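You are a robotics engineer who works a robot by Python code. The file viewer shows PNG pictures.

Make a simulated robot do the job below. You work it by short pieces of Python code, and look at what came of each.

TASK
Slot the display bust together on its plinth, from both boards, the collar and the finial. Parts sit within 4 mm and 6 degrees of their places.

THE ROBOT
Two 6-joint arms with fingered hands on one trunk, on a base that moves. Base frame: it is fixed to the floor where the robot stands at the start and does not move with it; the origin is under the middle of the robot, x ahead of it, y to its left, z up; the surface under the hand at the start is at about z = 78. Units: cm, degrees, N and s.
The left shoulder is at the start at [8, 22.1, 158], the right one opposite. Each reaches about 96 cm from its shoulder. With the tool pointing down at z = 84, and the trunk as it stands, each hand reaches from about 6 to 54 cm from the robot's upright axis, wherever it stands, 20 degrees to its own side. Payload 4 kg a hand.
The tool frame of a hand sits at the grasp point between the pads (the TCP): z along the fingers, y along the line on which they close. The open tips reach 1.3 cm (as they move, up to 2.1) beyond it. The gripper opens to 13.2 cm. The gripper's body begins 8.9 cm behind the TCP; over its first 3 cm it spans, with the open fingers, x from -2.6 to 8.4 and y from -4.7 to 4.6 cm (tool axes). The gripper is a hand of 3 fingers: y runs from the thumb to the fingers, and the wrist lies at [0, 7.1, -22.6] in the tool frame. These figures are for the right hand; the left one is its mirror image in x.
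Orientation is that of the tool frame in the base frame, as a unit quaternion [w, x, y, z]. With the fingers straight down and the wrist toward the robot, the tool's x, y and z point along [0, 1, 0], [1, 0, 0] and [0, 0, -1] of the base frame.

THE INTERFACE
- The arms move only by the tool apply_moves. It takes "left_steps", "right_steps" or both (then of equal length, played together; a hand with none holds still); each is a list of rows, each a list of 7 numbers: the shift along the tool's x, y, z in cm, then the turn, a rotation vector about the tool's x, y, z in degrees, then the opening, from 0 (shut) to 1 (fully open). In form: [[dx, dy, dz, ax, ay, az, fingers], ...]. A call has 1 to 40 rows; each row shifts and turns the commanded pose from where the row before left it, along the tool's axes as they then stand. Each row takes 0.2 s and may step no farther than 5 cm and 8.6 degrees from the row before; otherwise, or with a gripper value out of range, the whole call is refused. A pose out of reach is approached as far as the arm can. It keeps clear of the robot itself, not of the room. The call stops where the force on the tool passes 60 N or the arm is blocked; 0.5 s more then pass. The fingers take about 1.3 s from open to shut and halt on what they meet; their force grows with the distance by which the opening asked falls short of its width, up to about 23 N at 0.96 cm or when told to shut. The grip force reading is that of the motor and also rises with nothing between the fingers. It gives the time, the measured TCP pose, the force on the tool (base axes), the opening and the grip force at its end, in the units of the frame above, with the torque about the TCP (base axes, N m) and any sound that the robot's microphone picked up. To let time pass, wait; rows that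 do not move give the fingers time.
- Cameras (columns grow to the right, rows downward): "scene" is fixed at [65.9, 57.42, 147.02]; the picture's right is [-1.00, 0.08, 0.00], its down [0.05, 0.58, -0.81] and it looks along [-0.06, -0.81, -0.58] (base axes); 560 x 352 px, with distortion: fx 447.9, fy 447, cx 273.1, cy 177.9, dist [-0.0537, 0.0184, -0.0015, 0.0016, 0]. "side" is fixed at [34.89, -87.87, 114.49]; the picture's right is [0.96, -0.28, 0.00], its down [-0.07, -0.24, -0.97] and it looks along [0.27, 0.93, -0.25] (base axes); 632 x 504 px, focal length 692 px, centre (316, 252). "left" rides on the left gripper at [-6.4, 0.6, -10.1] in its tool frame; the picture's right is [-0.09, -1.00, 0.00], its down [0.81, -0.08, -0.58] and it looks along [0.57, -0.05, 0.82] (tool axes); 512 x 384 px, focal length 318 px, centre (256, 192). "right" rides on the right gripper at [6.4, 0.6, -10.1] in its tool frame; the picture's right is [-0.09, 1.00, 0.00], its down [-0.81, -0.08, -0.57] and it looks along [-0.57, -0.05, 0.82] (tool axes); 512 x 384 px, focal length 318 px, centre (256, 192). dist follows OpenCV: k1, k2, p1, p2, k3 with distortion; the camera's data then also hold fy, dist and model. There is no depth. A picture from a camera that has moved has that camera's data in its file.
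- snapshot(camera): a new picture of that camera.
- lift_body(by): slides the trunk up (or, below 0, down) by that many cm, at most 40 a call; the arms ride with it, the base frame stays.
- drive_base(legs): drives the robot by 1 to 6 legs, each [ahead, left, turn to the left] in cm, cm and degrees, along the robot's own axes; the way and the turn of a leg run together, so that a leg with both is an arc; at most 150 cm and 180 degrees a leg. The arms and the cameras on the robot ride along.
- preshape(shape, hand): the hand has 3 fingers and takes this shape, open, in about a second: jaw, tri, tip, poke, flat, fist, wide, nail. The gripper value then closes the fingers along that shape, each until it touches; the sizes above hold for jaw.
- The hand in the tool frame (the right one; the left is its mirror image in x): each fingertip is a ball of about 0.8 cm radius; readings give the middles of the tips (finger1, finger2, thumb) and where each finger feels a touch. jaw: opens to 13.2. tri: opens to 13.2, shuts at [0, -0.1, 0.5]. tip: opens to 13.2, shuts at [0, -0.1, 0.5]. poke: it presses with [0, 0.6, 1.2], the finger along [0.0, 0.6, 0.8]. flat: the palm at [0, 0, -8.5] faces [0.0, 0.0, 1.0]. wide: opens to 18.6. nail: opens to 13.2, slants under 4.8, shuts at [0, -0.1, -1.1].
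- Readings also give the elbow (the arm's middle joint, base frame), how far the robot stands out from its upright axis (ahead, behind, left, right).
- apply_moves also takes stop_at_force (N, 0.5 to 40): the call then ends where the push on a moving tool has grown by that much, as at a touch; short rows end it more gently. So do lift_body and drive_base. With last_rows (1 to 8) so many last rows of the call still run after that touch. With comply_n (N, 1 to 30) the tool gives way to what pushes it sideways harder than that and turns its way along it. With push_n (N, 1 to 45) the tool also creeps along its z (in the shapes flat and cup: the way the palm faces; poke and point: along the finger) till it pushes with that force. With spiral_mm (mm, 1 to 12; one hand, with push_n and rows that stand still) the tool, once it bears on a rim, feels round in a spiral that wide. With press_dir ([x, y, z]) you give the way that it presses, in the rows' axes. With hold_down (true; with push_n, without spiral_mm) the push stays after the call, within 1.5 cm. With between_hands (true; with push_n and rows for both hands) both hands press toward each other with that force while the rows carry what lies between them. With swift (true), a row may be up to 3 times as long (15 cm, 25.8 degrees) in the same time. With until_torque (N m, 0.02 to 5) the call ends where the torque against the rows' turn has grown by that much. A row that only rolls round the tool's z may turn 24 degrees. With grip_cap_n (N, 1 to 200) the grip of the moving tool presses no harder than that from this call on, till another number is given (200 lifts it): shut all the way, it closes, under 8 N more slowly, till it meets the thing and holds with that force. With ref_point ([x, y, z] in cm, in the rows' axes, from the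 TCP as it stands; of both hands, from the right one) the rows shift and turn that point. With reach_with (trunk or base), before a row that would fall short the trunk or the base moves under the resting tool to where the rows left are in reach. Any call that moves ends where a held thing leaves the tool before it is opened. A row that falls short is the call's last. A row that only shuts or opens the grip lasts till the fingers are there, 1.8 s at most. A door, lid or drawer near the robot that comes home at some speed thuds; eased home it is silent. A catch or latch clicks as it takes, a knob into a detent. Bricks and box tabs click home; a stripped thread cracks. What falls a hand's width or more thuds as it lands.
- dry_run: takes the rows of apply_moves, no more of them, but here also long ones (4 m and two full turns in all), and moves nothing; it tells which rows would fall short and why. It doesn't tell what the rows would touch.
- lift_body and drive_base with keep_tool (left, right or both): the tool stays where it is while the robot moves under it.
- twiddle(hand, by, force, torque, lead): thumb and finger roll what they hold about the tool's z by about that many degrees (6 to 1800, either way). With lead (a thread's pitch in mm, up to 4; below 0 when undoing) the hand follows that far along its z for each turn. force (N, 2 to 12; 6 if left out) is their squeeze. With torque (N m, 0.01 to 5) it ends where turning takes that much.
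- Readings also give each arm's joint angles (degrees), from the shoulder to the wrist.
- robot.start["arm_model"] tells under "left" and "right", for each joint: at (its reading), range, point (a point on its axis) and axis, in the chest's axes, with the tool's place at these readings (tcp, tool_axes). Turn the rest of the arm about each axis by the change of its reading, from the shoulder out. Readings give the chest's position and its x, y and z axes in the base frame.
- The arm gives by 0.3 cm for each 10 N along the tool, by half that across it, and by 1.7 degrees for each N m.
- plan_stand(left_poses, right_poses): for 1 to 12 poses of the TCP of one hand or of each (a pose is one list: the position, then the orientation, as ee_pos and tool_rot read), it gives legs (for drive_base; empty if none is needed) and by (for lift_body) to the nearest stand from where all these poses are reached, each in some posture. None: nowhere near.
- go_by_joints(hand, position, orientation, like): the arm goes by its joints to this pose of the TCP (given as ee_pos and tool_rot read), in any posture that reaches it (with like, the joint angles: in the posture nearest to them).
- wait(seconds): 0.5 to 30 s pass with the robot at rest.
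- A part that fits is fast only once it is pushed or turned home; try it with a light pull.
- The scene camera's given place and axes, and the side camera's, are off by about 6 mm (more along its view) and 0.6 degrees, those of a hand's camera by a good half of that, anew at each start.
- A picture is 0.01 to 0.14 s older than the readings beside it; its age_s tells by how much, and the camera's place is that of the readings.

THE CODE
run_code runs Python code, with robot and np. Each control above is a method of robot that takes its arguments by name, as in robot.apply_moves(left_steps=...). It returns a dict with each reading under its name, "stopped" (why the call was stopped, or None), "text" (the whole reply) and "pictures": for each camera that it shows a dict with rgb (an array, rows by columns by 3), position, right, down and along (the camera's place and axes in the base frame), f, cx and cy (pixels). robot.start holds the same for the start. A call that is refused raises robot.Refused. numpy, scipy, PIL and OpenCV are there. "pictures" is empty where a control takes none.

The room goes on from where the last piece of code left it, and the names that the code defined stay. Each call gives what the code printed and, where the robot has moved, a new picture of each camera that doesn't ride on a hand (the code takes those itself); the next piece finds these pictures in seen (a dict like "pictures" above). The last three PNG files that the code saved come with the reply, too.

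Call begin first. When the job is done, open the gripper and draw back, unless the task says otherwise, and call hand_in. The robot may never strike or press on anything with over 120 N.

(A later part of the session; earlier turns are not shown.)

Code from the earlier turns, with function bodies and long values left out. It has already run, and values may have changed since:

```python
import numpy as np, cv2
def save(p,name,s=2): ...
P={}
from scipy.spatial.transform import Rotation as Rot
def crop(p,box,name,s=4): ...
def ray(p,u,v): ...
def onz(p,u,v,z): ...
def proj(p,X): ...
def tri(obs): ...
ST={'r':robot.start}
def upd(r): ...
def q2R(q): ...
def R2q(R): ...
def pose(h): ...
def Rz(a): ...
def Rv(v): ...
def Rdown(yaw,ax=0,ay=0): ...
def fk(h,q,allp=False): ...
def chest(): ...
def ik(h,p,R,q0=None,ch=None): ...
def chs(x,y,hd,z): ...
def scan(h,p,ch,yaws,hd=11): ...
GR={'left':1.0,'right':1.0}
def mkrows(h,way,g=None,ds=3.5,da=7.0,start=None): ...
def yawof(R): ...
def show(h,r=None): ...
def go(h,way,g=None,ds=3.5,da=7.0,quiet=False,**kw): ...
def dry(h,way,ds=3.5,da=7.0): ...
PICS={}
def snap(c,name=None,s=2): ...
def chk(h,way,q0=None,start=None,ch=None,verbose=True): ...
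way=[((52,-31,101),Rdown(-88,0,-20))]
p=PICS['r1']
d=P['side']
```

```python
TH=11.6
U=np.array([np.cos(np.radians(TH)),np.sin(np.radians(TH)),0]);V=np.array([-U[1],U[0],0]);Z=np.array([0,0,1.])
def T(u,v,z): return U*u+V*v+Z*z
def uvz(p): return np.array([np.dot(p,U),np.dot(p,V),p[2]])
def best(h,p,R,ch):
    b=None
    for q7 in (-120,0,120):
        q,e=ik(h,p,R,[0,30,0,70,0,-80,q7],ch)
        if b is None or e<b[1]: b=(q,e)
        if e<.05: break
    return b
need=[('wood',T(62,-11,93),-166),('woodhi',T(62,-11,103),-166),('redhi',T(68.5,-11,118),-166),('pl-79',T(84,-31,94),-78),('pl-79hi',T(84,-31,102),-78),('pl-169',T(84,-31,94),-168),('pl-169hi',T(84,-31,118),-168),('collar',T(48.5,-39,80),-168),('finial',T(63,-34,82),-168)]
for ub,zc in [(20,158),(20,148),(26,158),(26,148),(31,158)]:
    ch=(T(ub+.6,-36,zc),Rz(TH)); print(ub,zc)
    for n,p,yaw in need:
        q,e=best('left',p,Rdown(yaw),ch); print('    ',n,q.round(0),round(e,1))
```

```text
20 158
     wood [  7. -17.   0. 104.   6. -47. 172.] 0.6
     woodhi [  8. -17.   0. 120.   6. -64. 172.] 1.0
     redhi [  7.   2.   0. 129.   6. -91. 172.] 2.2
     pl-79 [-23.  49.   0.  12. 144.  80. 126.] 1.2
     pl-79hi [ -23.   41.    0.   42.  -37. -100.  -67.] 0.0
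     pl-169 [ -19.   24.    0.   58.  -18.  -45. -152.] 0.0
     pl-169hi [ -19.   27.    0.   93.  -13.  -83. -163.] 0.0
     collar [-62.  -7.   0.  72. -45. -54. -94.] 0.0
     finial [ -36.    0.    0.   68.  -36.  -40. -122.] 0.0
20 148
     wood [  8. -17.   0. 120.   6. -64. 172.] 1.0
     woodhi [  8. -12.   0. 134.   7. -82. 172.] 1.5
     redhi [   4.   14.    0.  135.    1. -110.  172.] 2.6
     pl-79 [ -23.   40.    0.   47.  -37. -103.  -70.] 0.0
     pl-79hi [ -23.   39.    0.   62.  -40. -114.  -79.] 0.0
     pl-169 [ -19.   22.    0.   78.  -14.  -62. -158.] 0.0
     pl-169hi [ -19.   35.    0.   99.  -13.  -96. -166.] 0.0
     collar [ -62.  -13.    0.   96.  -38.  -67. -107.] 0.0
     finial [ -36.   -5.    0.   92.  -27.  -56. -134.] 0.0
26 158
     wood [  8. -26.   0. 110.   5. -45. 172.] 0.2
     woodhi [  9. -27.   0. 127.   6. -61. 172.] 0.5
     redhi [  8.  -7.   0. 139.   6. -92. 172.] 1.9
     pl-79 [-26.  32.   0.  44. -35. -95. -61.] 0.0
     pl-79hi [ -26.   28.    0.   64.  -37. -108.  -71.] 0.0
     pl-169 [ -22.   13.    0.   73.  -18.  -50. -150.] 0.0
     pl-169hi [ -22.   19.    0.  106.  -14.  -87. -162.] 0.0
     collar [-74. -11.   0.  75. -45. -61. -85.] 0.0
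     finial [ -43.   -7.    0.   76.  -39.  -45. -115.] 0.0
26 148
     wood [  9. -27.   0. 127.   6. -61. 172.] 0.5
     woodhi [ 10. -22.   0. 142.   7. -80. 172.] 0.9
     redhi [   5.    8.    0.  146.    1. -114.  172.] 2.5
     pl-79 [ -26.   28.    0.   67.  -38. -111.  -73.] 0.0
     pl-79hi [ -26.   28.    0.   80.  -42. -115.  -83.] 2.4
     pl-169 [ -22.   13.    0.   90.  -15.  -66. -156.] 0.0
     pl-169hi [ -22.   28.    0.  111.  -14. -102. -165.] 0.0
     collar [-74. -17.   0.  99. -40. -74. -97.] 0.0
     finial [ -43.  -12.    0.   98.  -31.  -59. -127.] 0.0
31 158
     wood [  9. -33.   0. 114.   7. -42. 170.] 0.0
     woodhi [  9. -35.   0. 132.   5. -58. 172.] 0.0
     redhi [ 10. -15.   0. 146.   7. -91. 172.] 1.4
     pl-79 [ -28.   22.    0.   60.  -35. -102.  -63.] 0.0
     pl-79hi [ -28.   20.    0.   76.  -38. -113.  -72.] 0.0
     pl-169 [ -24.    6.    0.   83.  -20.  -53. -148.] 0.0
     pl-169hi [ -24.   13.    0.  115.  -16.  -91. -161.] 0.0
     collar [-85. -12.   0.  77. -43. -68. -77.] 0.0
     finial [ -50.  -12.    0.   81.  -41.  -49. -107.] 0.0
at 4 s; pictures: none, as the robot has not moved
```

```python
X,e=tri([(P['scene'],121,118),(P['side'],618,170)]); print('easel top',X,uvz(X),e)
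X,e=tri([(P['scene'],206.5,208.5),(P['side'],503,409)]); print('easel foot',X,uvz(X),e)
def fkw(h,q):
    c,C=chest(); p,R=fk(h,q); 
    U_,_,Vt=np.linalg.svd(C@R); return c+C@p,U_@Vt
def jway(h,qt,n=8):
    q0=np.array(ST['r'][h+'_joint angles'],float); q0[5]=max(q0[5],-114)
    return [fkw(h,q0+(np.array(qt)-q0)*i/n) for i in range(1,n+1)]
qr,e=best('right',(36,-22,112),Rdown(135),chest());print(qr,e)
ql,e=best('left',(40,24,114),Rdown(-135),chest());print(ql,e)
wr=jway('right',qr);wl=jway('left',ql)
for (a,Ra),(b,Rb) in zip(wr,wl): print(a,Ra[:,2],round(yawof(Ra)),'|',b,Rb[:,2],round(yawof(Rb)))
```

```text
easel top [ 89.56 -22.96 104.72] [ 83.12 -40.5  104.72] [array([1.6, 2.2]), array([ 3.3, -3.8])]
easel foot [ 75.09 -25.85  78.51] [ 68.36 -40.42  78.51] [array([1. , 0.5]), array([ 2.2, -1. ])]
[ -12.4   -18.02    0.    137.16  -32.88  -94.07 -132.48] 2.497647178411121e-14
[  -6.43  -10.47    0.    134.65  -30.33  -95.7  -139.47] 3.414364832218023e-14
[ 58.75 -29.57  99.84] [ 0.31 -0.08 -0.95] -63 | [ 69.58  11.76 106.86] [ 0.15 -0.15 -0.98] -15
[ 60.12 -26.7  101.57] [ 0.55 -0.02 -0.83] -39 | [ 69.28  11.06 105.4 ] [ 0.21 -0.28 -0.94] -32
[ 59.52 -22.81 103.74] [ 0.67  0.14 -0.73] -10 | [ 67.11  11.   104.8 ] [ 0.21 -0.38 -0.9 ] -50
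[ 56.75 -18.95 105.59] [ 0.64  0.32 -0.69] 28 | [ 63.36  11.77 104.91] [ 0.17 -0.42 -0.89] -71
[ 52.19 -16.33 106.85] [ 0.51  0.45 -0.74] 65 | [ 58.4   13.49 105.71] [ 0.11 -0.41 -0.91] -90
[ 46.65 -15.86 107.82] [ 0.32  0.44 -0.84] 93 | [ 52.66  16.18 107.33] [ 0.05 -0.33 -0.94] -107
[ 41.02 -17.87 109.24] [ 0.13  0.28 -0.95] 115 | [ 46.45  19.74 110.  ] [ 0.01 -0.19 -0.98] -122
[ 36. -22. 112.] [ 0. -0. -1.] 135 | [ 40.  24. 114.] [-0.  0. -1.] -135
at 4 s; pictures: none, as the robot has not moved
```

```python
wl2=[(np.array([a[0],a[1]+2,max(a[2],109.5)]),R) for a,R in wl]
w,_=chk('left',wl2); w2,_=chk('right',wr)
if w2<.5: go('right',wr)
if w<1.0: go('left',wl2)
print(ST['r']['stands out'])
```

```text
[ 69.58  13.76 109.5 ] [  -6.   55.    0.   28.    0. -115.  -12.] maxerr 0.8
   [ 69.28  13.06 109.5 ] [  -6.   44.    0.   49.   -4. -115.  -32.] maxerr 1.2
   [ 67.11  13.   109.5 ] [  -5.   35.    0.   67.   -9. -115.  -50.] maxerr 0.6
   [ 63.36  13.77 109.5 ] [  -5.   27.    0.   80.  -13. -112.  -69.] maxerr 0.0
   [ 58.4   15.49 109.5 ] [  -5.   18.    0.   94.  -17. -108.  -88.] maxerr 0.0
   [ 52.66  18.18 109.5 ] [  -4.    9.    0.  107.  -21. -103. -106.] maxerr 0.0
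   [ 46.45  21.74 110.  ] [  -3.   -2.    0.  120.  -25.  -97. -124.] maxerr 0.0
   [ 40.  26. 114.] [  -2.  -11.    0.  135.  -28.  -94. -142.] maxerr 0.0
   [ 58.75 -29.57  99.84] [  14.   16.    0.   80.   29. -105.   48.] maxerr 0.0
   [ 60.12 -26.7  101.57] [  10.   11.    0.   88.   20. -103.   22.] maxerr 0.0
   [ 59.52 -22.81 103.74] [   7.    6.    0.   96.   11. -102.   -4.] maxerr 0.0
   [ 56.75 -18.95 105.59] [   3.    2.    0.  104.    3. -100.  -29.] maxerr 0.0
   [ 52.19 -16.33 106.85] [ -1.  -3.   0. 112.  -6. -99. -55.] maxerr 0.0
   [ 46.65 -15.86 107.82] [ -5.  -8.   0. 121. -15. -97. -81.] maxerr 0.0
   [ 41.02 -17.87 109.24] [  -9.  -13.    0.  129.  -24.  -96. -107.] maxerr 0.0
   [ 36. -22. 112.] [ -12.  -18.    0.  137.  -33.  -94. -132.] maxerr 0.0
right p [ 35.88 -22.14 111.8 ] yaw 135.2 z [ 0.  0. -1.] F [0.8, -0.6, -0.2] M [0.0, 0.02, 0.0] w 13.18 gf 0.0 q [-12.5, -19.1, 0.0, 137.9, -32.9, -93.5, -132.2] stop None
   err [-0.12 -0.14 -0.2 ] [ 0.04 -0.11  0.18]
[80.8, 29.0, 30.1, 30.7]
at 12 s; pictures: scene, side
```

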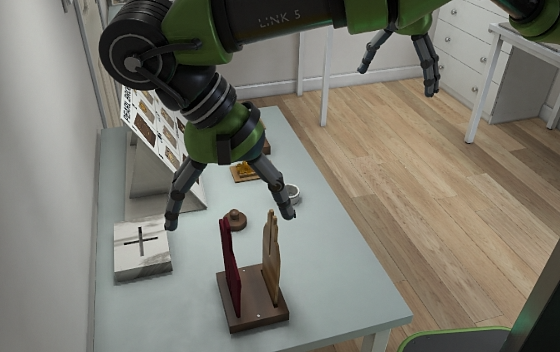

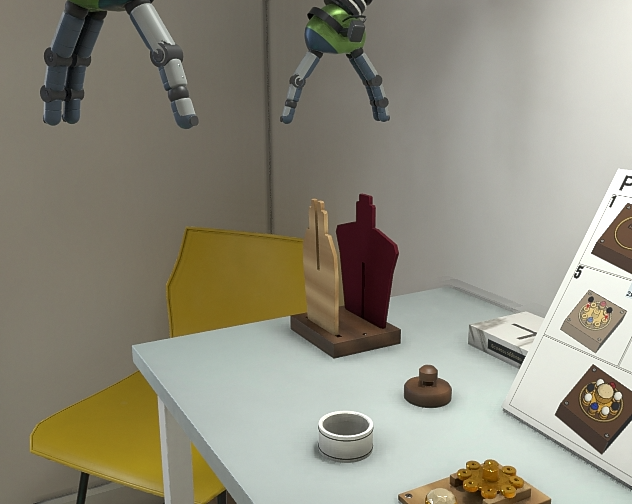

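```python
wl2=[(np.array([a[0],a[1]+3,max(a[2],108.0)]),R) for a,R in wl]
w,_=chk('left',wl2)
if w<.8: go('left',wl2)
print(ST['r']['stands out'])
```

```text
[ 69.58  14.76 108.  ] [  -5.   52.    0.   32.   -0. -115.  -13.] maxerr 0.3
   [ 69.28  14.06 108.  ] [  -5.   43.    0.   51.   -5. -115.  -32.] maxerr 0.4
   [ 67.11  14.   108.  ] [  -4.   35.    0.   65.   -9. -112.  -51.] maxerr 0.0
   [ 63.36  14.77 108.  ] [  -4.   26.    0.   79.  -13. -109.  -70.] maxerr 0.0
   [ 58.4   16.49 108.  ] [  -3.   17.    0.   92.  -17. -105.  -89.] maxerr 0.0
   [ 52.66  19.18 108.  ] [  -3.    8.    0.  105.  -21. -100. -107.] maxerr 0.0
   [ 46.45  22.74 110.  ] [  -2.   -2.    0.  120.  -24.  -96. -125.] maxerr 0.0
   [ 40.  27. 114.] [  -0.  -11.    0.  135.  -27.  -93. -144.] maxerr 0.0
left p [ 68.4   13.2  108.98] yaw -2.5 z [ 0.02 -0.02 -1.  ] F [0.3, 0.3, -1.0] M [-0.03, -0.02, 0.01] w 13.18 gf 0.0 q [-7.4, 61.5, 0.0, 15.2, 4.2, -114.9, 4.9] stop None
   err [ 28.4  -13.8   -5.02] [ -2.12   0.56 132.47]
[80.8, 29.0, 30.1, 30.7]
at 13 s; pictures: scene, side
```

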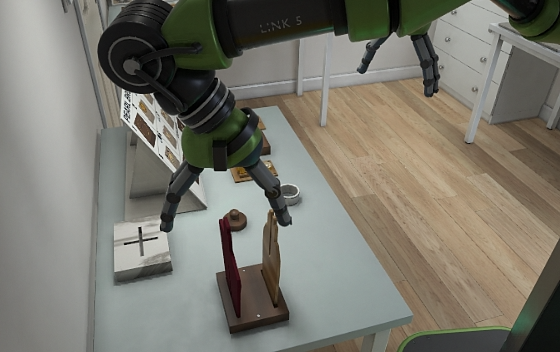

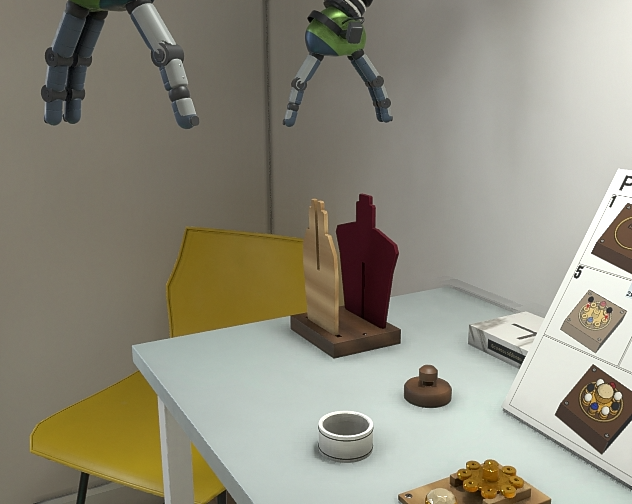

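```python
print(ST['r']['text'][:500]); print('....',ST['r']['text'][-400:])
qt=np.array(ql); q0=np.array(ST['r']['left_joint angles'],float)
qm=np.array([-4,45,0,46,-3,-105,-25.])
wl3=[fkw('left',q0+(qm-q0)*i/3) for i in (1,2,3)]+[fkw('left',qm+(qt+[5,0,0,0,0,0,0]-qm)*i/6) for i in range(1,7)]
wl3=[(np.array([a[0],a[1],max(a[2],108.0)]),R) for a,R in wl3]
for a,R in wl3: print(a,R[:,2],round(yawof(R)))
chk('left',wl3); dry('left',wl3);
```

```text
time_s: 13.2
left_ee_pos: [68.4, 13.2, 108.98]
left_tool_rot: [0.015, 0.722, 0.691, 0.002]
left_ft_force: [0.3, 0.3, -1.0]
left_moment: [-0.03, -0.02, 0.01]
left_width: 13.18
left_finger_force: 0.0
left_shape: jaw
left_fingertips: [[-1.17, 7.43, 0.45], [1.17, 7.43, 0.52], [-0.01, -7.39, 0.43]]
left_joint angles: [-7.4, 61.5, 0.0, 15.2, 4.2, -114.9, 4.9]
left_elbow: [42.36, 17.64, 143.42]
left hand out of reach, approached as far as the arm can: row 1 (row 1: joint 5 at its end (1 is at the shoul
.... ght_joint angles: [-12.5, -19.1, 0.0, 137.8, -32.9, -93.5, -132.1]
right_elbow: [-0.69, -23.87, 121.18]
left joints allow a turn about the tool's z of: [20.0, -10.0]
trunk travel left (down, up): [-83.3, 0.7]
robot x, y, heading: [0.19, 0.11, 0.2]
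stands out: [80.8, 29.0, 30.1, 30.7]
chest position: [0.45, -0.03, 158.13]
chest axes: [[1.0, 0.0, -0.0026], [0.0, 1.0, 0.0003], [0.0026, -0.0003, 1.0]]
[ 70.68  13.68 108.21] [ 0.16 -0.1  -0.98] -10
[ 72.59  14.19 108.  ] [ 0.27 -0.18 -0.94] -17
[ 73.72  14.9  108.  ] [ 0.36 -0.25 -0.9 ] -27
[ 70.89  14.91 108.  ] [ 0.35 -0.35 -0.87] -47
[ 66.41  15.63 108.  ] [ 0.29 -0.41 -0.86] -68
[ 60.69  17.21 108.  ] [ 0.21 -0.4  -0.89] -87
[ 54.13  19.68 108.32] [ 0.13 -0.33 -0.94] -103
[ 47.07  22.96 110.54] [ 0.05 -0.19 -0.98] -117
[ 39.75  26.85 114.13] [ 0. -0. -1.] -130
   [ 70.68  13.68 108.21] [  -6.   56.    0.   25.    2. -112.   -5.] maxerr 0.0
   [ 72.59  14.19 108.  ] [  -5.   50.    0.   36.   -1. -109.  -15.] maxerr 0.0
   [ 73.72  14.9  108.  ] [  -4.   45.    0.   46.   -3. -105.  -25.] maxerr 0.0
   [ 70.89  14.91 108.  ] [  -4.   36.    0.   62.   -8. -105.  -44.] maxerr 0.0
   [ 66.41  15.63 108.  ] [  -3.   27.    0.   77.  -12. -104.  -64.] maxerr 0.0
   [ 60.69  17.21 108.  ] [  -3.   18.    0.   91.  -17. -102.  -83.] maxerr 0.0
   [ 54.13  19.68 108.32] [  -2.    8.    0.  105.  -21.  -99. -101.] maxerr 0.0
   [ 47.07  22.96 110.54] [  -2.   -1.    0.  120.  -26.  -97. -120.] maxerr 0.0
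   [ 39.75  26.85 114.13] [  -1.  -10.    0.  135.  -30.  -96. -139.] maxerr 0.0
every row is in reach
left fingertips at the last pose, as now bent (base frame): [[33.8, 22.1, 113.7], [35.6, 20.6, 113.7], [44.3, 32.7, 113.8]]
at 13 s; pictures: scene, side
```

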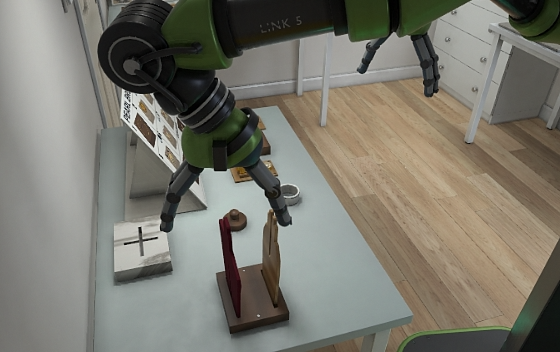

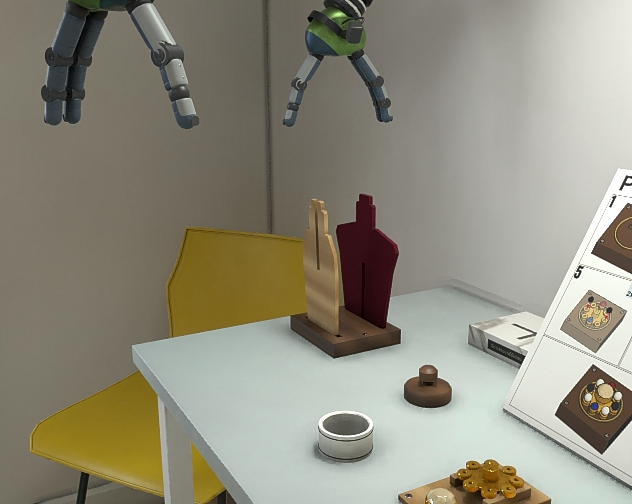

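```python
STD=('time_s','_ee_pos','_tool_rot','_ft_force:','_moment:','_width','_finger_force','_shape','_fingertips','_joint angles','_elbow','trunk travel','robot x, y','stands out','chest position','chest axes','joints allow')
def extra(r):
    for l in r['text'].split('\n'):
        if l.strip() and not any(k in l.split(':')[0]+':' for k in STD): print('   !',l[:400])
def mv(h,rows,**kw):
    r=upd(robot.apply_moves(**{h+'_steps':[[float(x) for x in w] for w in rows]},**kw)); extra(r); return r
def go(h,way,g=None,ds=3.5,da=7.0,quiet=False,**kw):
    if g is not None: GR[h]=g
    rows=mkrows(h,way,None,ds,da)
    for i in range(0,len(rows),40):
        r=mv(h,rows[i:i+40],**kw)
        if r['stopped'] or 'out of reach' in r['text']: break
    if not quiet:
        show(h); print('   err',pose(h)[0]-np.array(way[-1][0]),np.degrees(Rot.from_matrix(pose(h)[1]@way[-1][1].T).as_rotvec()))
    return r
go('left',wl3)
need=[('wood',T(62,-11,93),194),('woodhi',T(62,-11,103),194),('redhi',T(68.5,-11,118),194),('pl101',T(84,-31,93),102),('pl101hi',T(84,-31,101),102),('pl191',T(84,-31,94),192),('pl191hi',T(84,-31,118),192),('collar',T(48.5,-39,80),170),('finial',T(63,-34,82),170),('fin102',T(63,-34,82),102),('top150',T(84,-31,106),150)]
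for ub,vb,zc in [(27,-36,158),(27,-36,152),(30,-40,158),(24,-36,150)]:
    ch=(T(ub+.6,vb,zc),Rz(TH)); print(ub,vb,zc)
    for n,p,yaw in need:
        q,e=best('right',p,Rdown(yaw),ch); print('    ',n,q.round(0),round(e,1))
```

```text
left p [ 39.44  27.15 114.11] yaw -130.0 z [ 0.   -0.01 -1.  ] F [0.1, -0.5, 0.1] M [-0.01, 0.01, 0.05] w 13.18 gf 0.0 q [-0.7, -11.1, 0.0, 135.5, -29.8, -95.5, -139.9] stop None
   err [-0.31  0.3  -0.02] [-0.27 -0.08  0.01]
27 -36 158
     wood [ -67.   22.    0.   59.  -39.  -67. -104.] 0.0
     woodhi [ -67.   20.    0.   79.  -36.  -81. -115.] 0.0
     redhi [ -61.   30.    0.   89.  -33.  -94. -132.] 0.0
     pl101 [-35.  48.   0.  12. -32. -85. -46.] 0.8
     pl101hi [ -35.   38.    0.   46.  -33. -107.  -59.] 0.0
     pl191 [ -33.   20.    0.   64.  -26.  -51. -137.] 0.0
     pl191hi [ -33.   24.    0.   98.  -20.  -87. -153.] 0.0
     collar [-73. -16.   0.  80. -42. -73. -70.] 0.0
     finial [-51.  -0.   0.  69. -43. -63. -88.] 0.0
     fin102 [-48.  13.   0.  51. -26. -96. -38.] 0.0
     top150 [ -36.   26.    0.   75.  -39.  -90. -106.] 0.0
27 -36 152
     wood [ -67.   20.    0.   72.  -37.  -76. -111.] 0.0
     woodhi [ -67.   21.    0.   87.  -35.  -89. -121.] 0.0
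     redhi [ -61.   34.    0.   93.  -34. -101. -136.] 0.0
     pl101 [ -35.   39.    0.   40.  -33. -103.  -56.] 0.0
     pl101hi [ -35.   36.    0.   59.  -36. -115.  -66.] 0.3
     pl191 [ -33.   18.    0.   76.  -23.  -61. -142.] 0.0
     pl191hi [ -33.   29.    0.  102.  -20.  -95. -156.] 0.0
     collar [-73. -20.   0.  94. -40. -81. -77.] 0.0
     finial [-51.  -4.   0.  84. -40. -71. -96.] 0.0
     fin102 [ -48.    8.    0.   69.  -27. -108.  -44.] 0.0
     top150 [ -36.   27.    0.   83.  -39.  -98. -112.] 0.0
30 -40 158
     wood [-72.  28.   0.  50. -40. -67. -98.] 0.0
     woodhi [ -72.   25.    0.   72.  -37.  -82. -110.] 0.0
     redhi [ -65.   33.    0.   84.  -35.  -95. -127.] 0.0
     pl101 [-40.  48.   0.  12. -30. -87. -42.] 0.8
     pl101hi [ -40.   38.    0.   46.  -32. -109.  -55.] 0.0
     pl191 [ -39.   19.    0.   64.  -29.  -54. -131.] 0.0
     pl191hi [ -39.   24.    0.   98.  -23.  -89. -149.] 0.0
     collar [-82. -11.   0.  76. -39. -79. -64.] 0.0
     finial [-59.   2.   0.  66. -43. -68. -82.] 0.0
     fin102 [-55.  16.   0.  48. -22. -97. -32.] 0.0
     top150 [ -41.   26.    0.   75.  -40.  -94. -102.] 0.0
24 -36 150
     wood [ -64.   22.    0.   72.  -35.  -76. -115.] 0.0
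     woodhi [ -64.   24.    0.   86.  -34.  -89. -124.] 0.0
     redhi [ -58.   37.    0.   90.  -32. -100. -138.] 0.0
     pl101 [ -33.   46.    0.   31.  -33. -100.  -56.] 0.0
     pl101hi [ -33.   41.    0.   53.  -36. -114.  -67.] 0.0
     pl191 [ -31.   23.    0.   73.  -22.  -62. -145.] 0.0
     pl191hi [ -31.   34.    0.   97.  -19.  -95. -157.] 0.0
     collar [-66. -19.   0.  97. -41. -79. -84.] 0.0
     finial [ -48.   -2.    0.   85.  -39.  -71. -102.] 0.0
     fin102 [ -45.   11.    0.   70.  -29. -109.  -48.] 0.0
     top150 [ -34.   32.    0.   78.  -39.  -97. -114.] 0.0
at 18 s; pictures: scene, side
```

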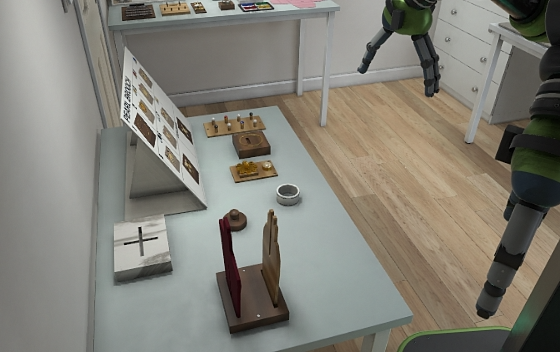

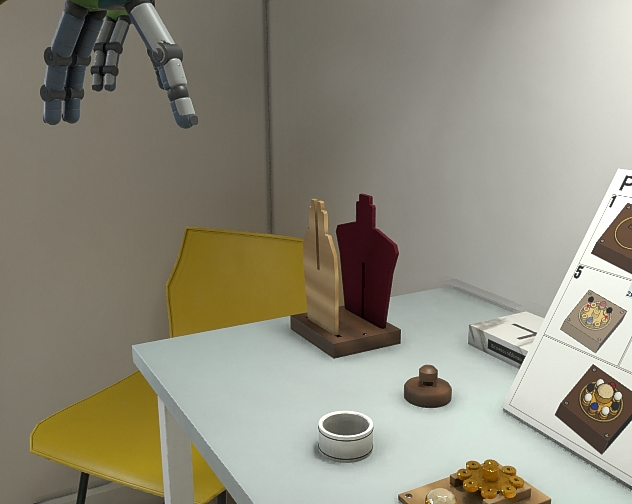

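```python
r=upd(robot.drive_base(legs=[[0,0,11.4],[0,-36.5,0]])); extra(r)
x,y,hd=r['robot x, y, heading']; print(r['stopped'],x,y,hd,uvz(np.array([x,y,0])))
show('left');show('right')
snap('left','l2');snap('right','r2');
```

```text
None 7.45 -35.73 11.4 [  0.11 -36.5    0.  ]
left p [ 40.57  -1.01 114.16] yaw -118.6 z [ 0.   -0.01 -1.  ] F [0.3, 1.2, 0.0] M [0.0, 0.04, 0.01] w 13.18 gf 0.1 q [-0.7, -11.1, 0.0, 135.5, -29.8, -95.6, -139.8] stop None
right p [ 46.87 -49.98 111.95] yaw 146.5 z [ 0.  0. -1.] F [0.4, 0.3, 0.0] M [0.0, -0.02, 0.01] w 13.18 gf 0.1 q [-12.3, -18.8, 0.0, 137.5, -32.8, -93.5, -132.2] stop None
at 22 s; pictures: scene, side, l2.png, r2.png
```

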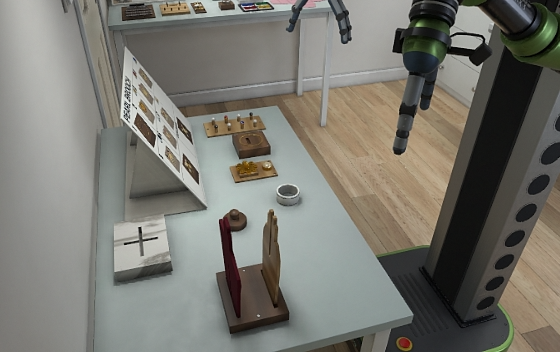

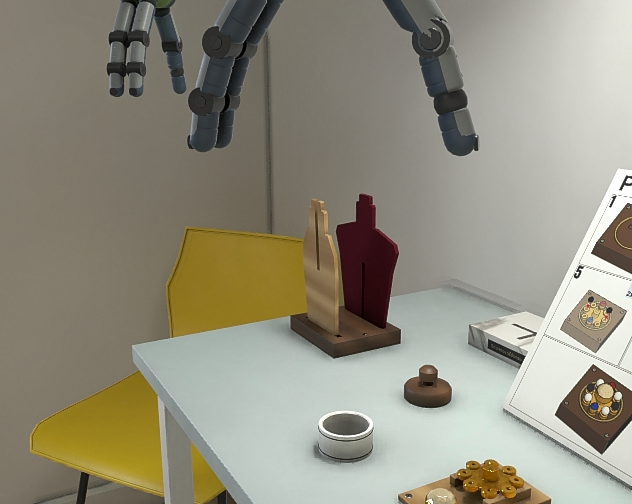

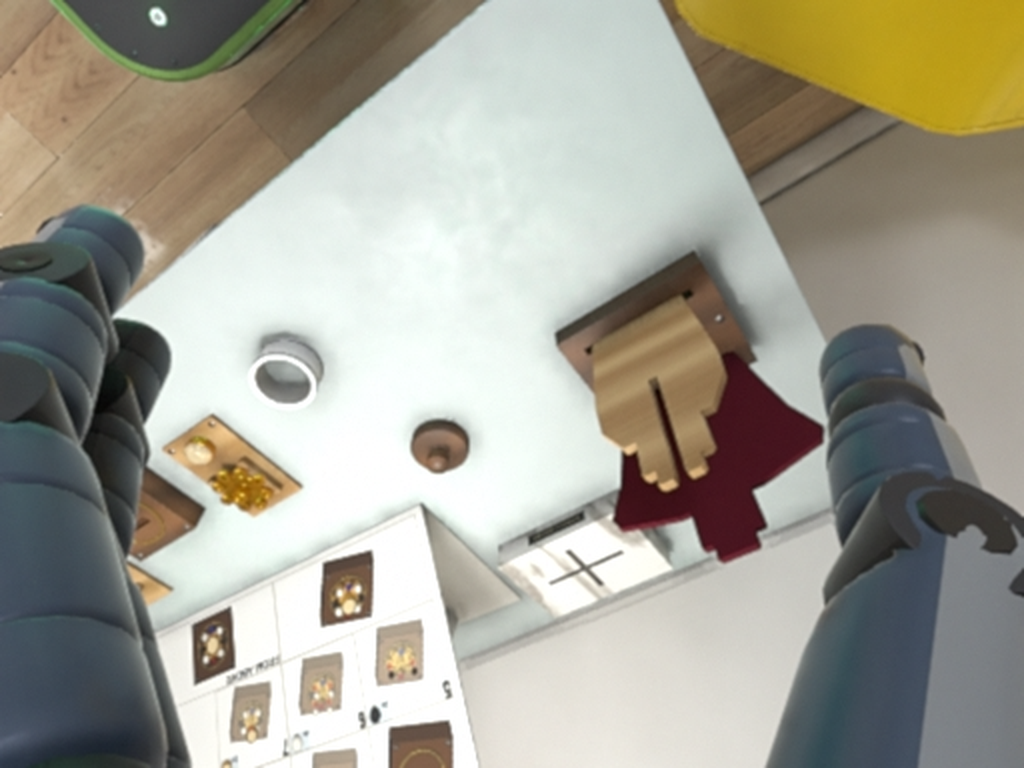

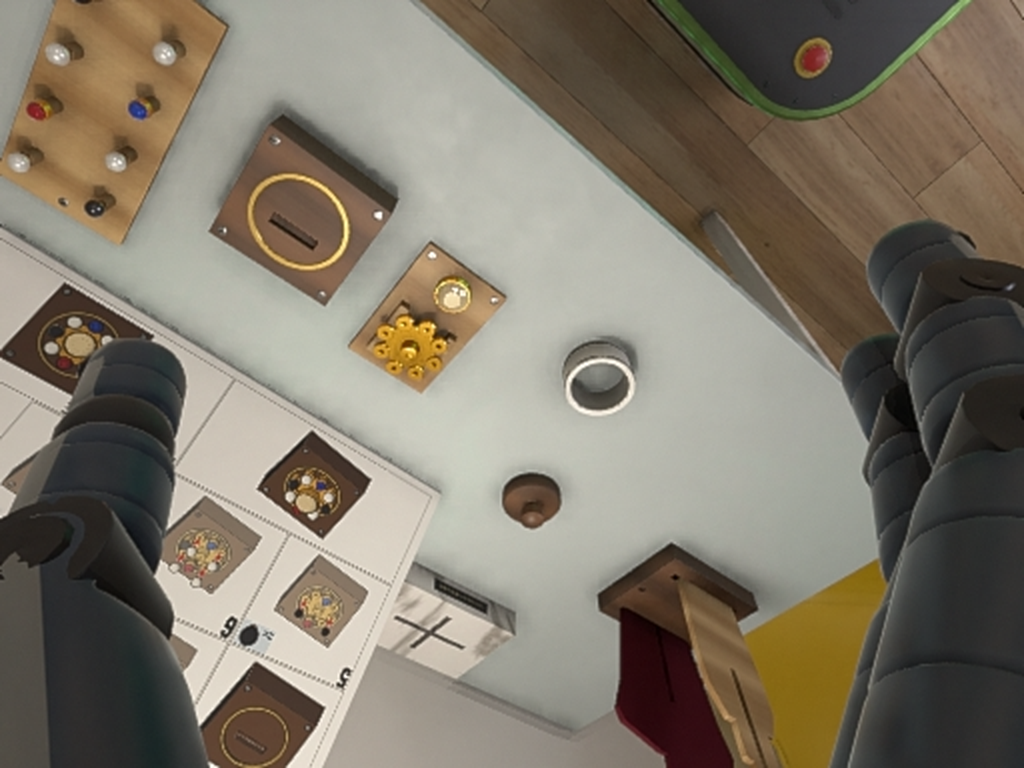

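```python
p=PICS['r2']
print('leg foot',[uvz(onz(p,*uv,0)) for uv in [(350,110),(358,105)]])
print('base',[uvz(onz(p,*uv,26)) for uv in [(400,61),(440,40),(484,2),(370,45),(325,2)]])
```

```text
leg foot [array([42.62, -4.68,  0.  ]), array([39.26, -3.82,  0.  ])]
base [array([ 21.37, -17.1 ,  26.  ]), array([ 11.  , -13.19,  26.  ]), array([ -1.34, -12.45,  26.  ]), array([ 24.14, -27.08,  26.  ]), array([ 24.99, -44.32,  26.  ])]
at 22 s; pictures: none, as the robot has not moved
```

```python
r=upd(robot.drive_base(legs=[[27,0,0]],stop_at_force=8)); extra(r)
x,y,hd=r['robot x, y, heading']; print(r['stopped'],x,y,hd,uvz(np.array([x,y,0])))
show('left');show('right')
snap('left','l3');snap('right','r3');
```

```text
None 33.85 -30.17 11.6 [ 27.09 -36.36   0.  ]
left p [ 67.07   4.13 114.09] yaw -118.5 z [-0. -0. -1.] F [0.6, 0.6, 0.6] M [-0.02, 0.0, 0.04] w 13.18 gf 0.1 q [-0.7, -11.1, 0.0, 135.5, -29.8, -95.6, -139.9] stop None
right p [ 73.46 -44.67 111.88] yaw 146.6 z [ 0.  0. -1.] F [-0.5, -0.4, -1.1] M [-0.02, 0.0, 0.02] w 13.18 gf 0.1 q [-12.4, -18.8, 0.0, 137.5, -32.8, -93.5, -132.2] stop None
at 28 s; pictures: scene, side, l3.png, r3.png
```

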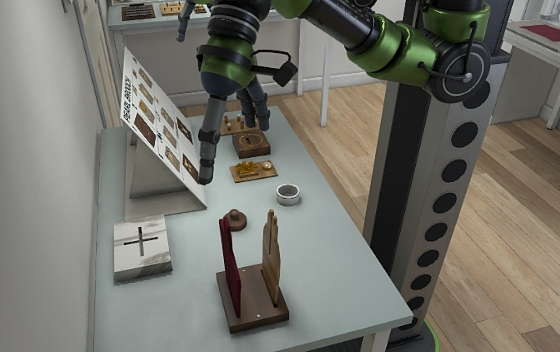

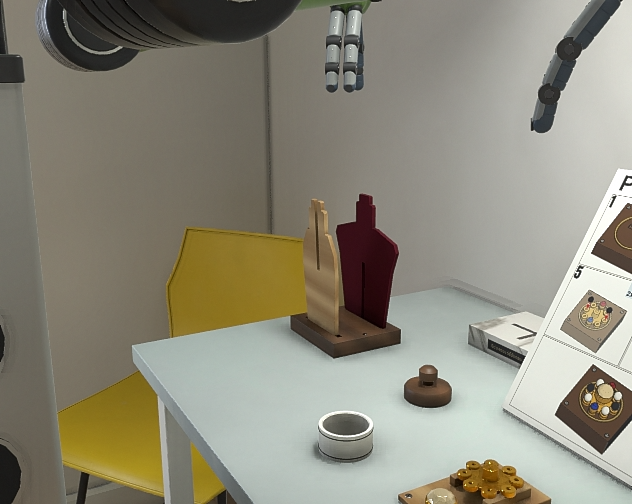

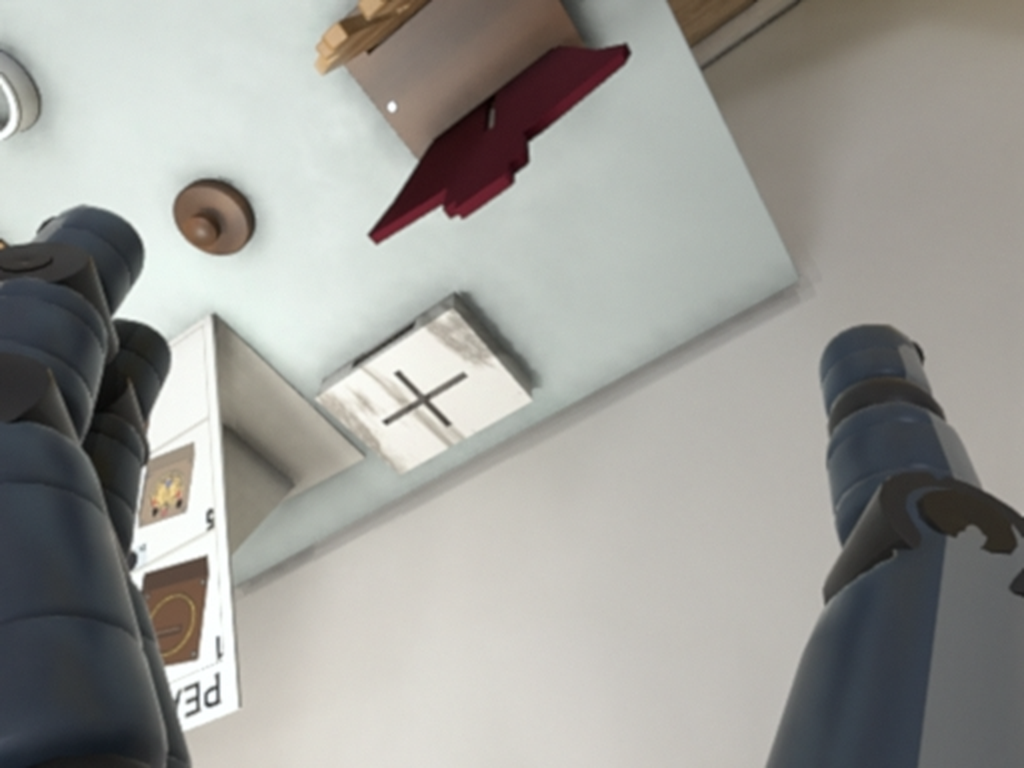

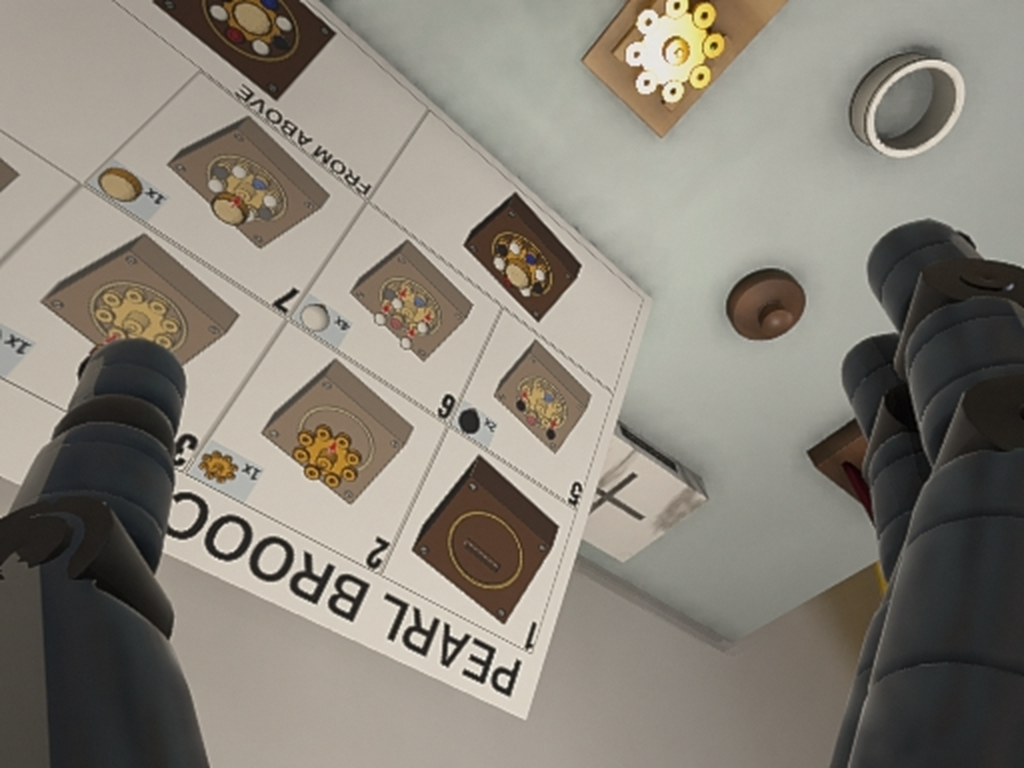

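```python
def safe_go(h,way,tol=0.3,**kw):
    w,q=chk(h,way,verbose=False)
    if w>tol:
        chk(h,way); print('NOT MOVED'); return None
    return go(h,way,**kw)
safe_go('left',[(T(62,10,113),Rdown(-130))])
r=upd(robot.lift_body(by=-3)); extra(r)
safe_go('right',[(T(62,-40,106),Rdown(140)),(T(70,-30,99),Rdown(112))])
snap('right','r4');
```

```text
[ 58.72  22.26 113.  ] [  36.   -9.    0.  131.   -7.  -81. -172.] maxerr 3.2
NOT MOVED
   [ 68.78 -26.72 106.  ] [ -46.   -5.    0.  119.  -44. -114. -101.] maxerr 0.0
   [ 74.6  -15.31  99.  ] [ -46.   16.    0.   81.  -36. -115.  -67.] maxerr 1.3
NOT MOVED
at 29 s; pictures: scene, side, r4.png
```

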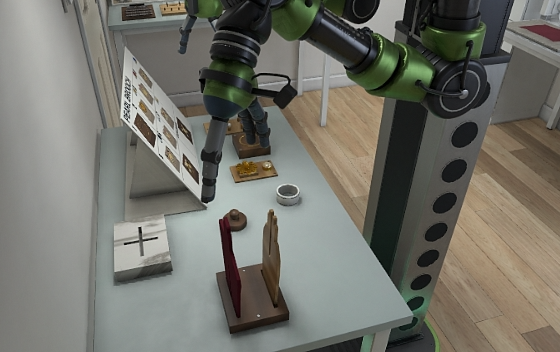

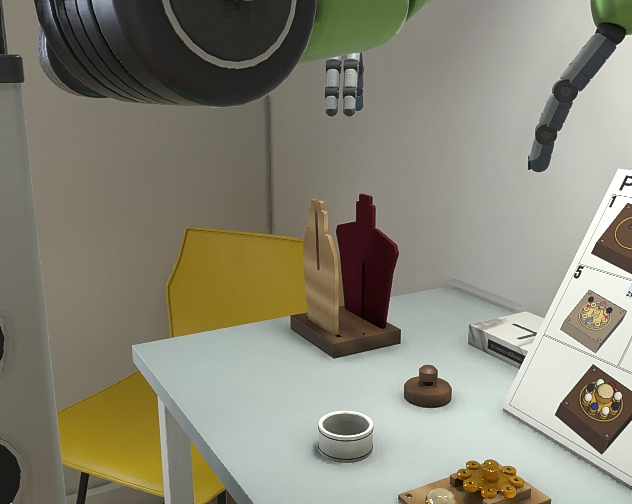

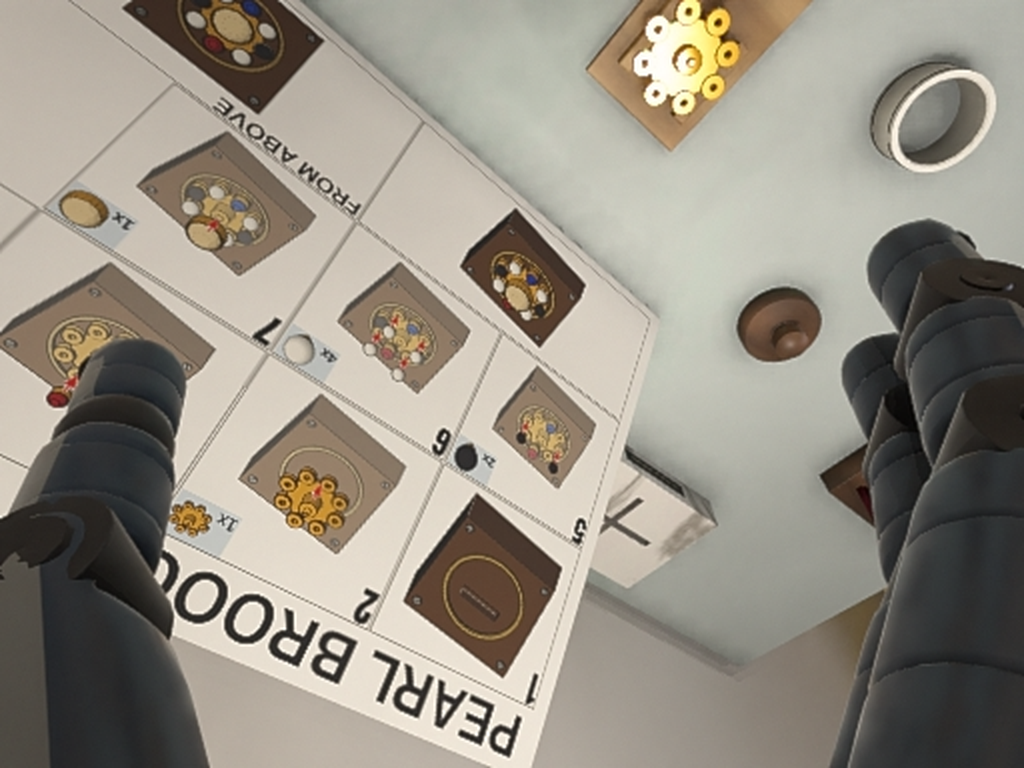

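```python
safe_go('left',[(T(62,10,111),Rdown(-108))])
safe_go('right',[(T(62,-40,106),Rdown(145)),(T(72,-28,99),Rdown(128))])
snap('right','r5');
```

```text
left p [ 58.74  22.15 110.78] yaw -107.9 z [ 0.01  0.   -1.  ] F [-1.0, -0.3, -0.5] M [0.02, 0.0, -0.01] w 13.18 gf 0.1 q [37.9, -7.5, 0.0, 131.1, -14.3, -85.7, -161.1] stop None
   err [ 0.02 -0.11 -0.22] [ 0.19 -0.26  0.05]
right p [ 76.19 -13.08  98.78] yaw 128.3 z [-0.  0. -1.] F [0.1, -0.5, -0.8] M [0.03, -0.03, -0.03] w 13.18 gf 0.1 q [-47.2, 18.5, 0.0, 78.6, -39.2, -108.5, -78.5] stop None
   err [ 0.03 -0.13 -0.22] [0.18 0.18 0.28]
at 35 s; pictures: scene, side, r5.png
```

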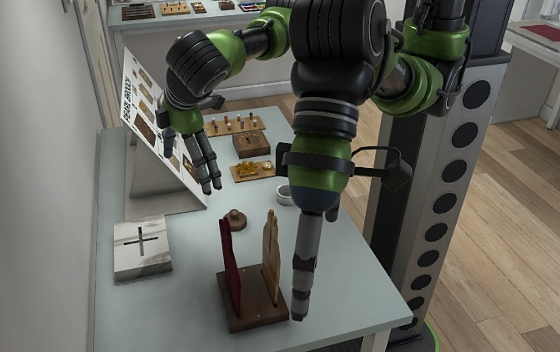

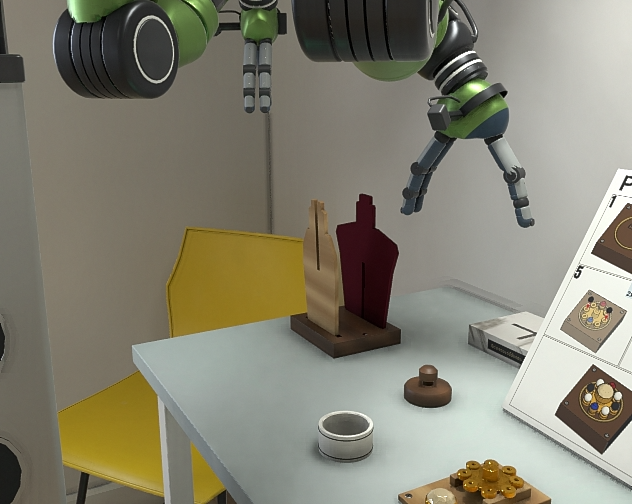

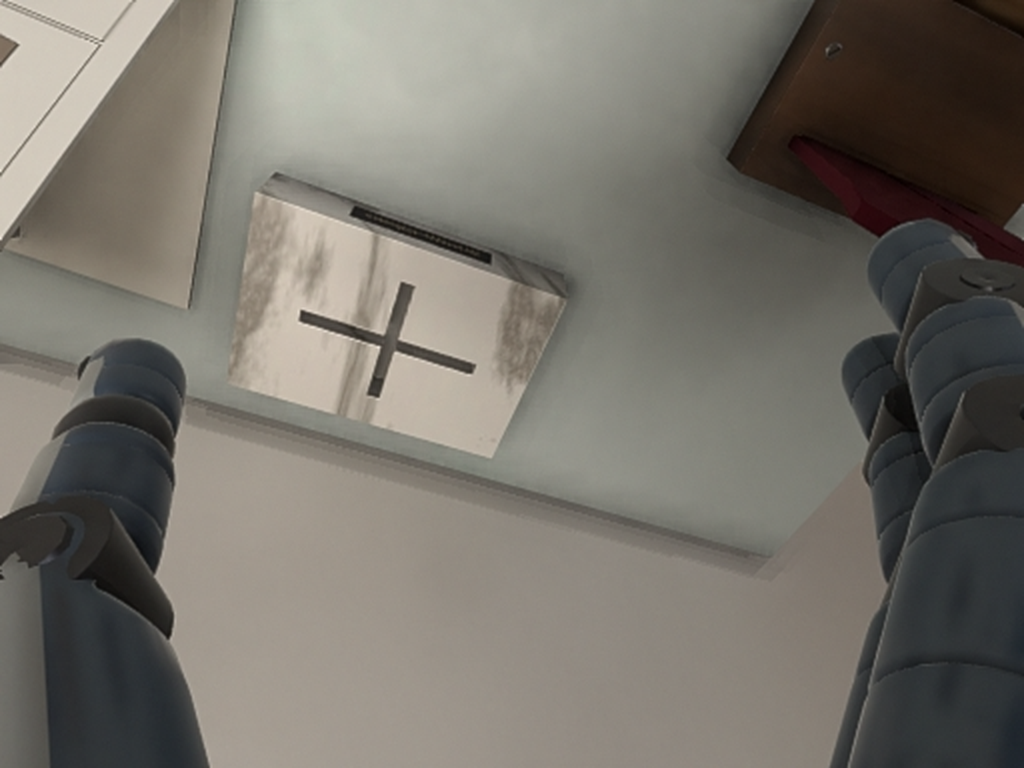

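```python
p=PICS['r5']
for uv in [(127.5,96),(283,148),(246,229),(114,192),(194.5,171)]: print(uvz(onz(p,*uv,81)))
safe_go('right',[(T(77,-28,91),Rdown(112))]); snap('right','r6')
safe_go('right',[(T(79,-29,92),Rdown(150,0,15))]); snap('right','r7')
safe_go('right',[(T(81,-29,94),Rdown(190,0,25))]); snap('right','r8');
```

```text
[ 78.73 -37.46  81.  ]
[ 78.44 -22.58  81.  ]
[ 89.59 -22.32  81.  ]
[ 89.73 -37.28  81.  ]
[ 84.09 -29.95  81.  ]
right p [ 81.33 -12.02  91.16] yaw 111.8 z [ 0.01 -0.   -1.  ] F [0.2, 0.7, -0.5] M [0.03, -0.01, -0.05] w 13.18 gf 0.1 q [-42.6, 31.7, 0.0, 45.4, -33.8, -99.6, -56.5] stop None
   err [ 0.27 -0.07  0.16] [-0.18 -0.27 -0.21]
right p [ 82.94 -12.56  91.88] yaw 149.6 z [-0.14 -0.23 -0.96] F [0.0, 0.3, 0.0] M [0.01, -0.03, -0.01] w 13.18 gf 0.2 q [-42.3, 37.2, 0.0, 35.7, -41.4, -84.9, -93.0] stop None
   err [-0.28 -0.04 -0.12] [-0.17  0.27 -0.37]
right p [ 85.3  -12.05  94.06] yaw -169.7 z [ 0.08 -0.41 -0.91] F [0.5, 0.1, 0.6] M [0.0, -0.01, 0.02] w 13.18 gf 0.1 q [-45.0, 30.8, 0.0, 48.4, -47.2, -70.2, -129.7] stop None
   err [0.12 0.07 0.06] [ 0.08 -0.21  0.27]
at 40 s; pictures: scene, side, r6.png, r7.png, r8.png
```

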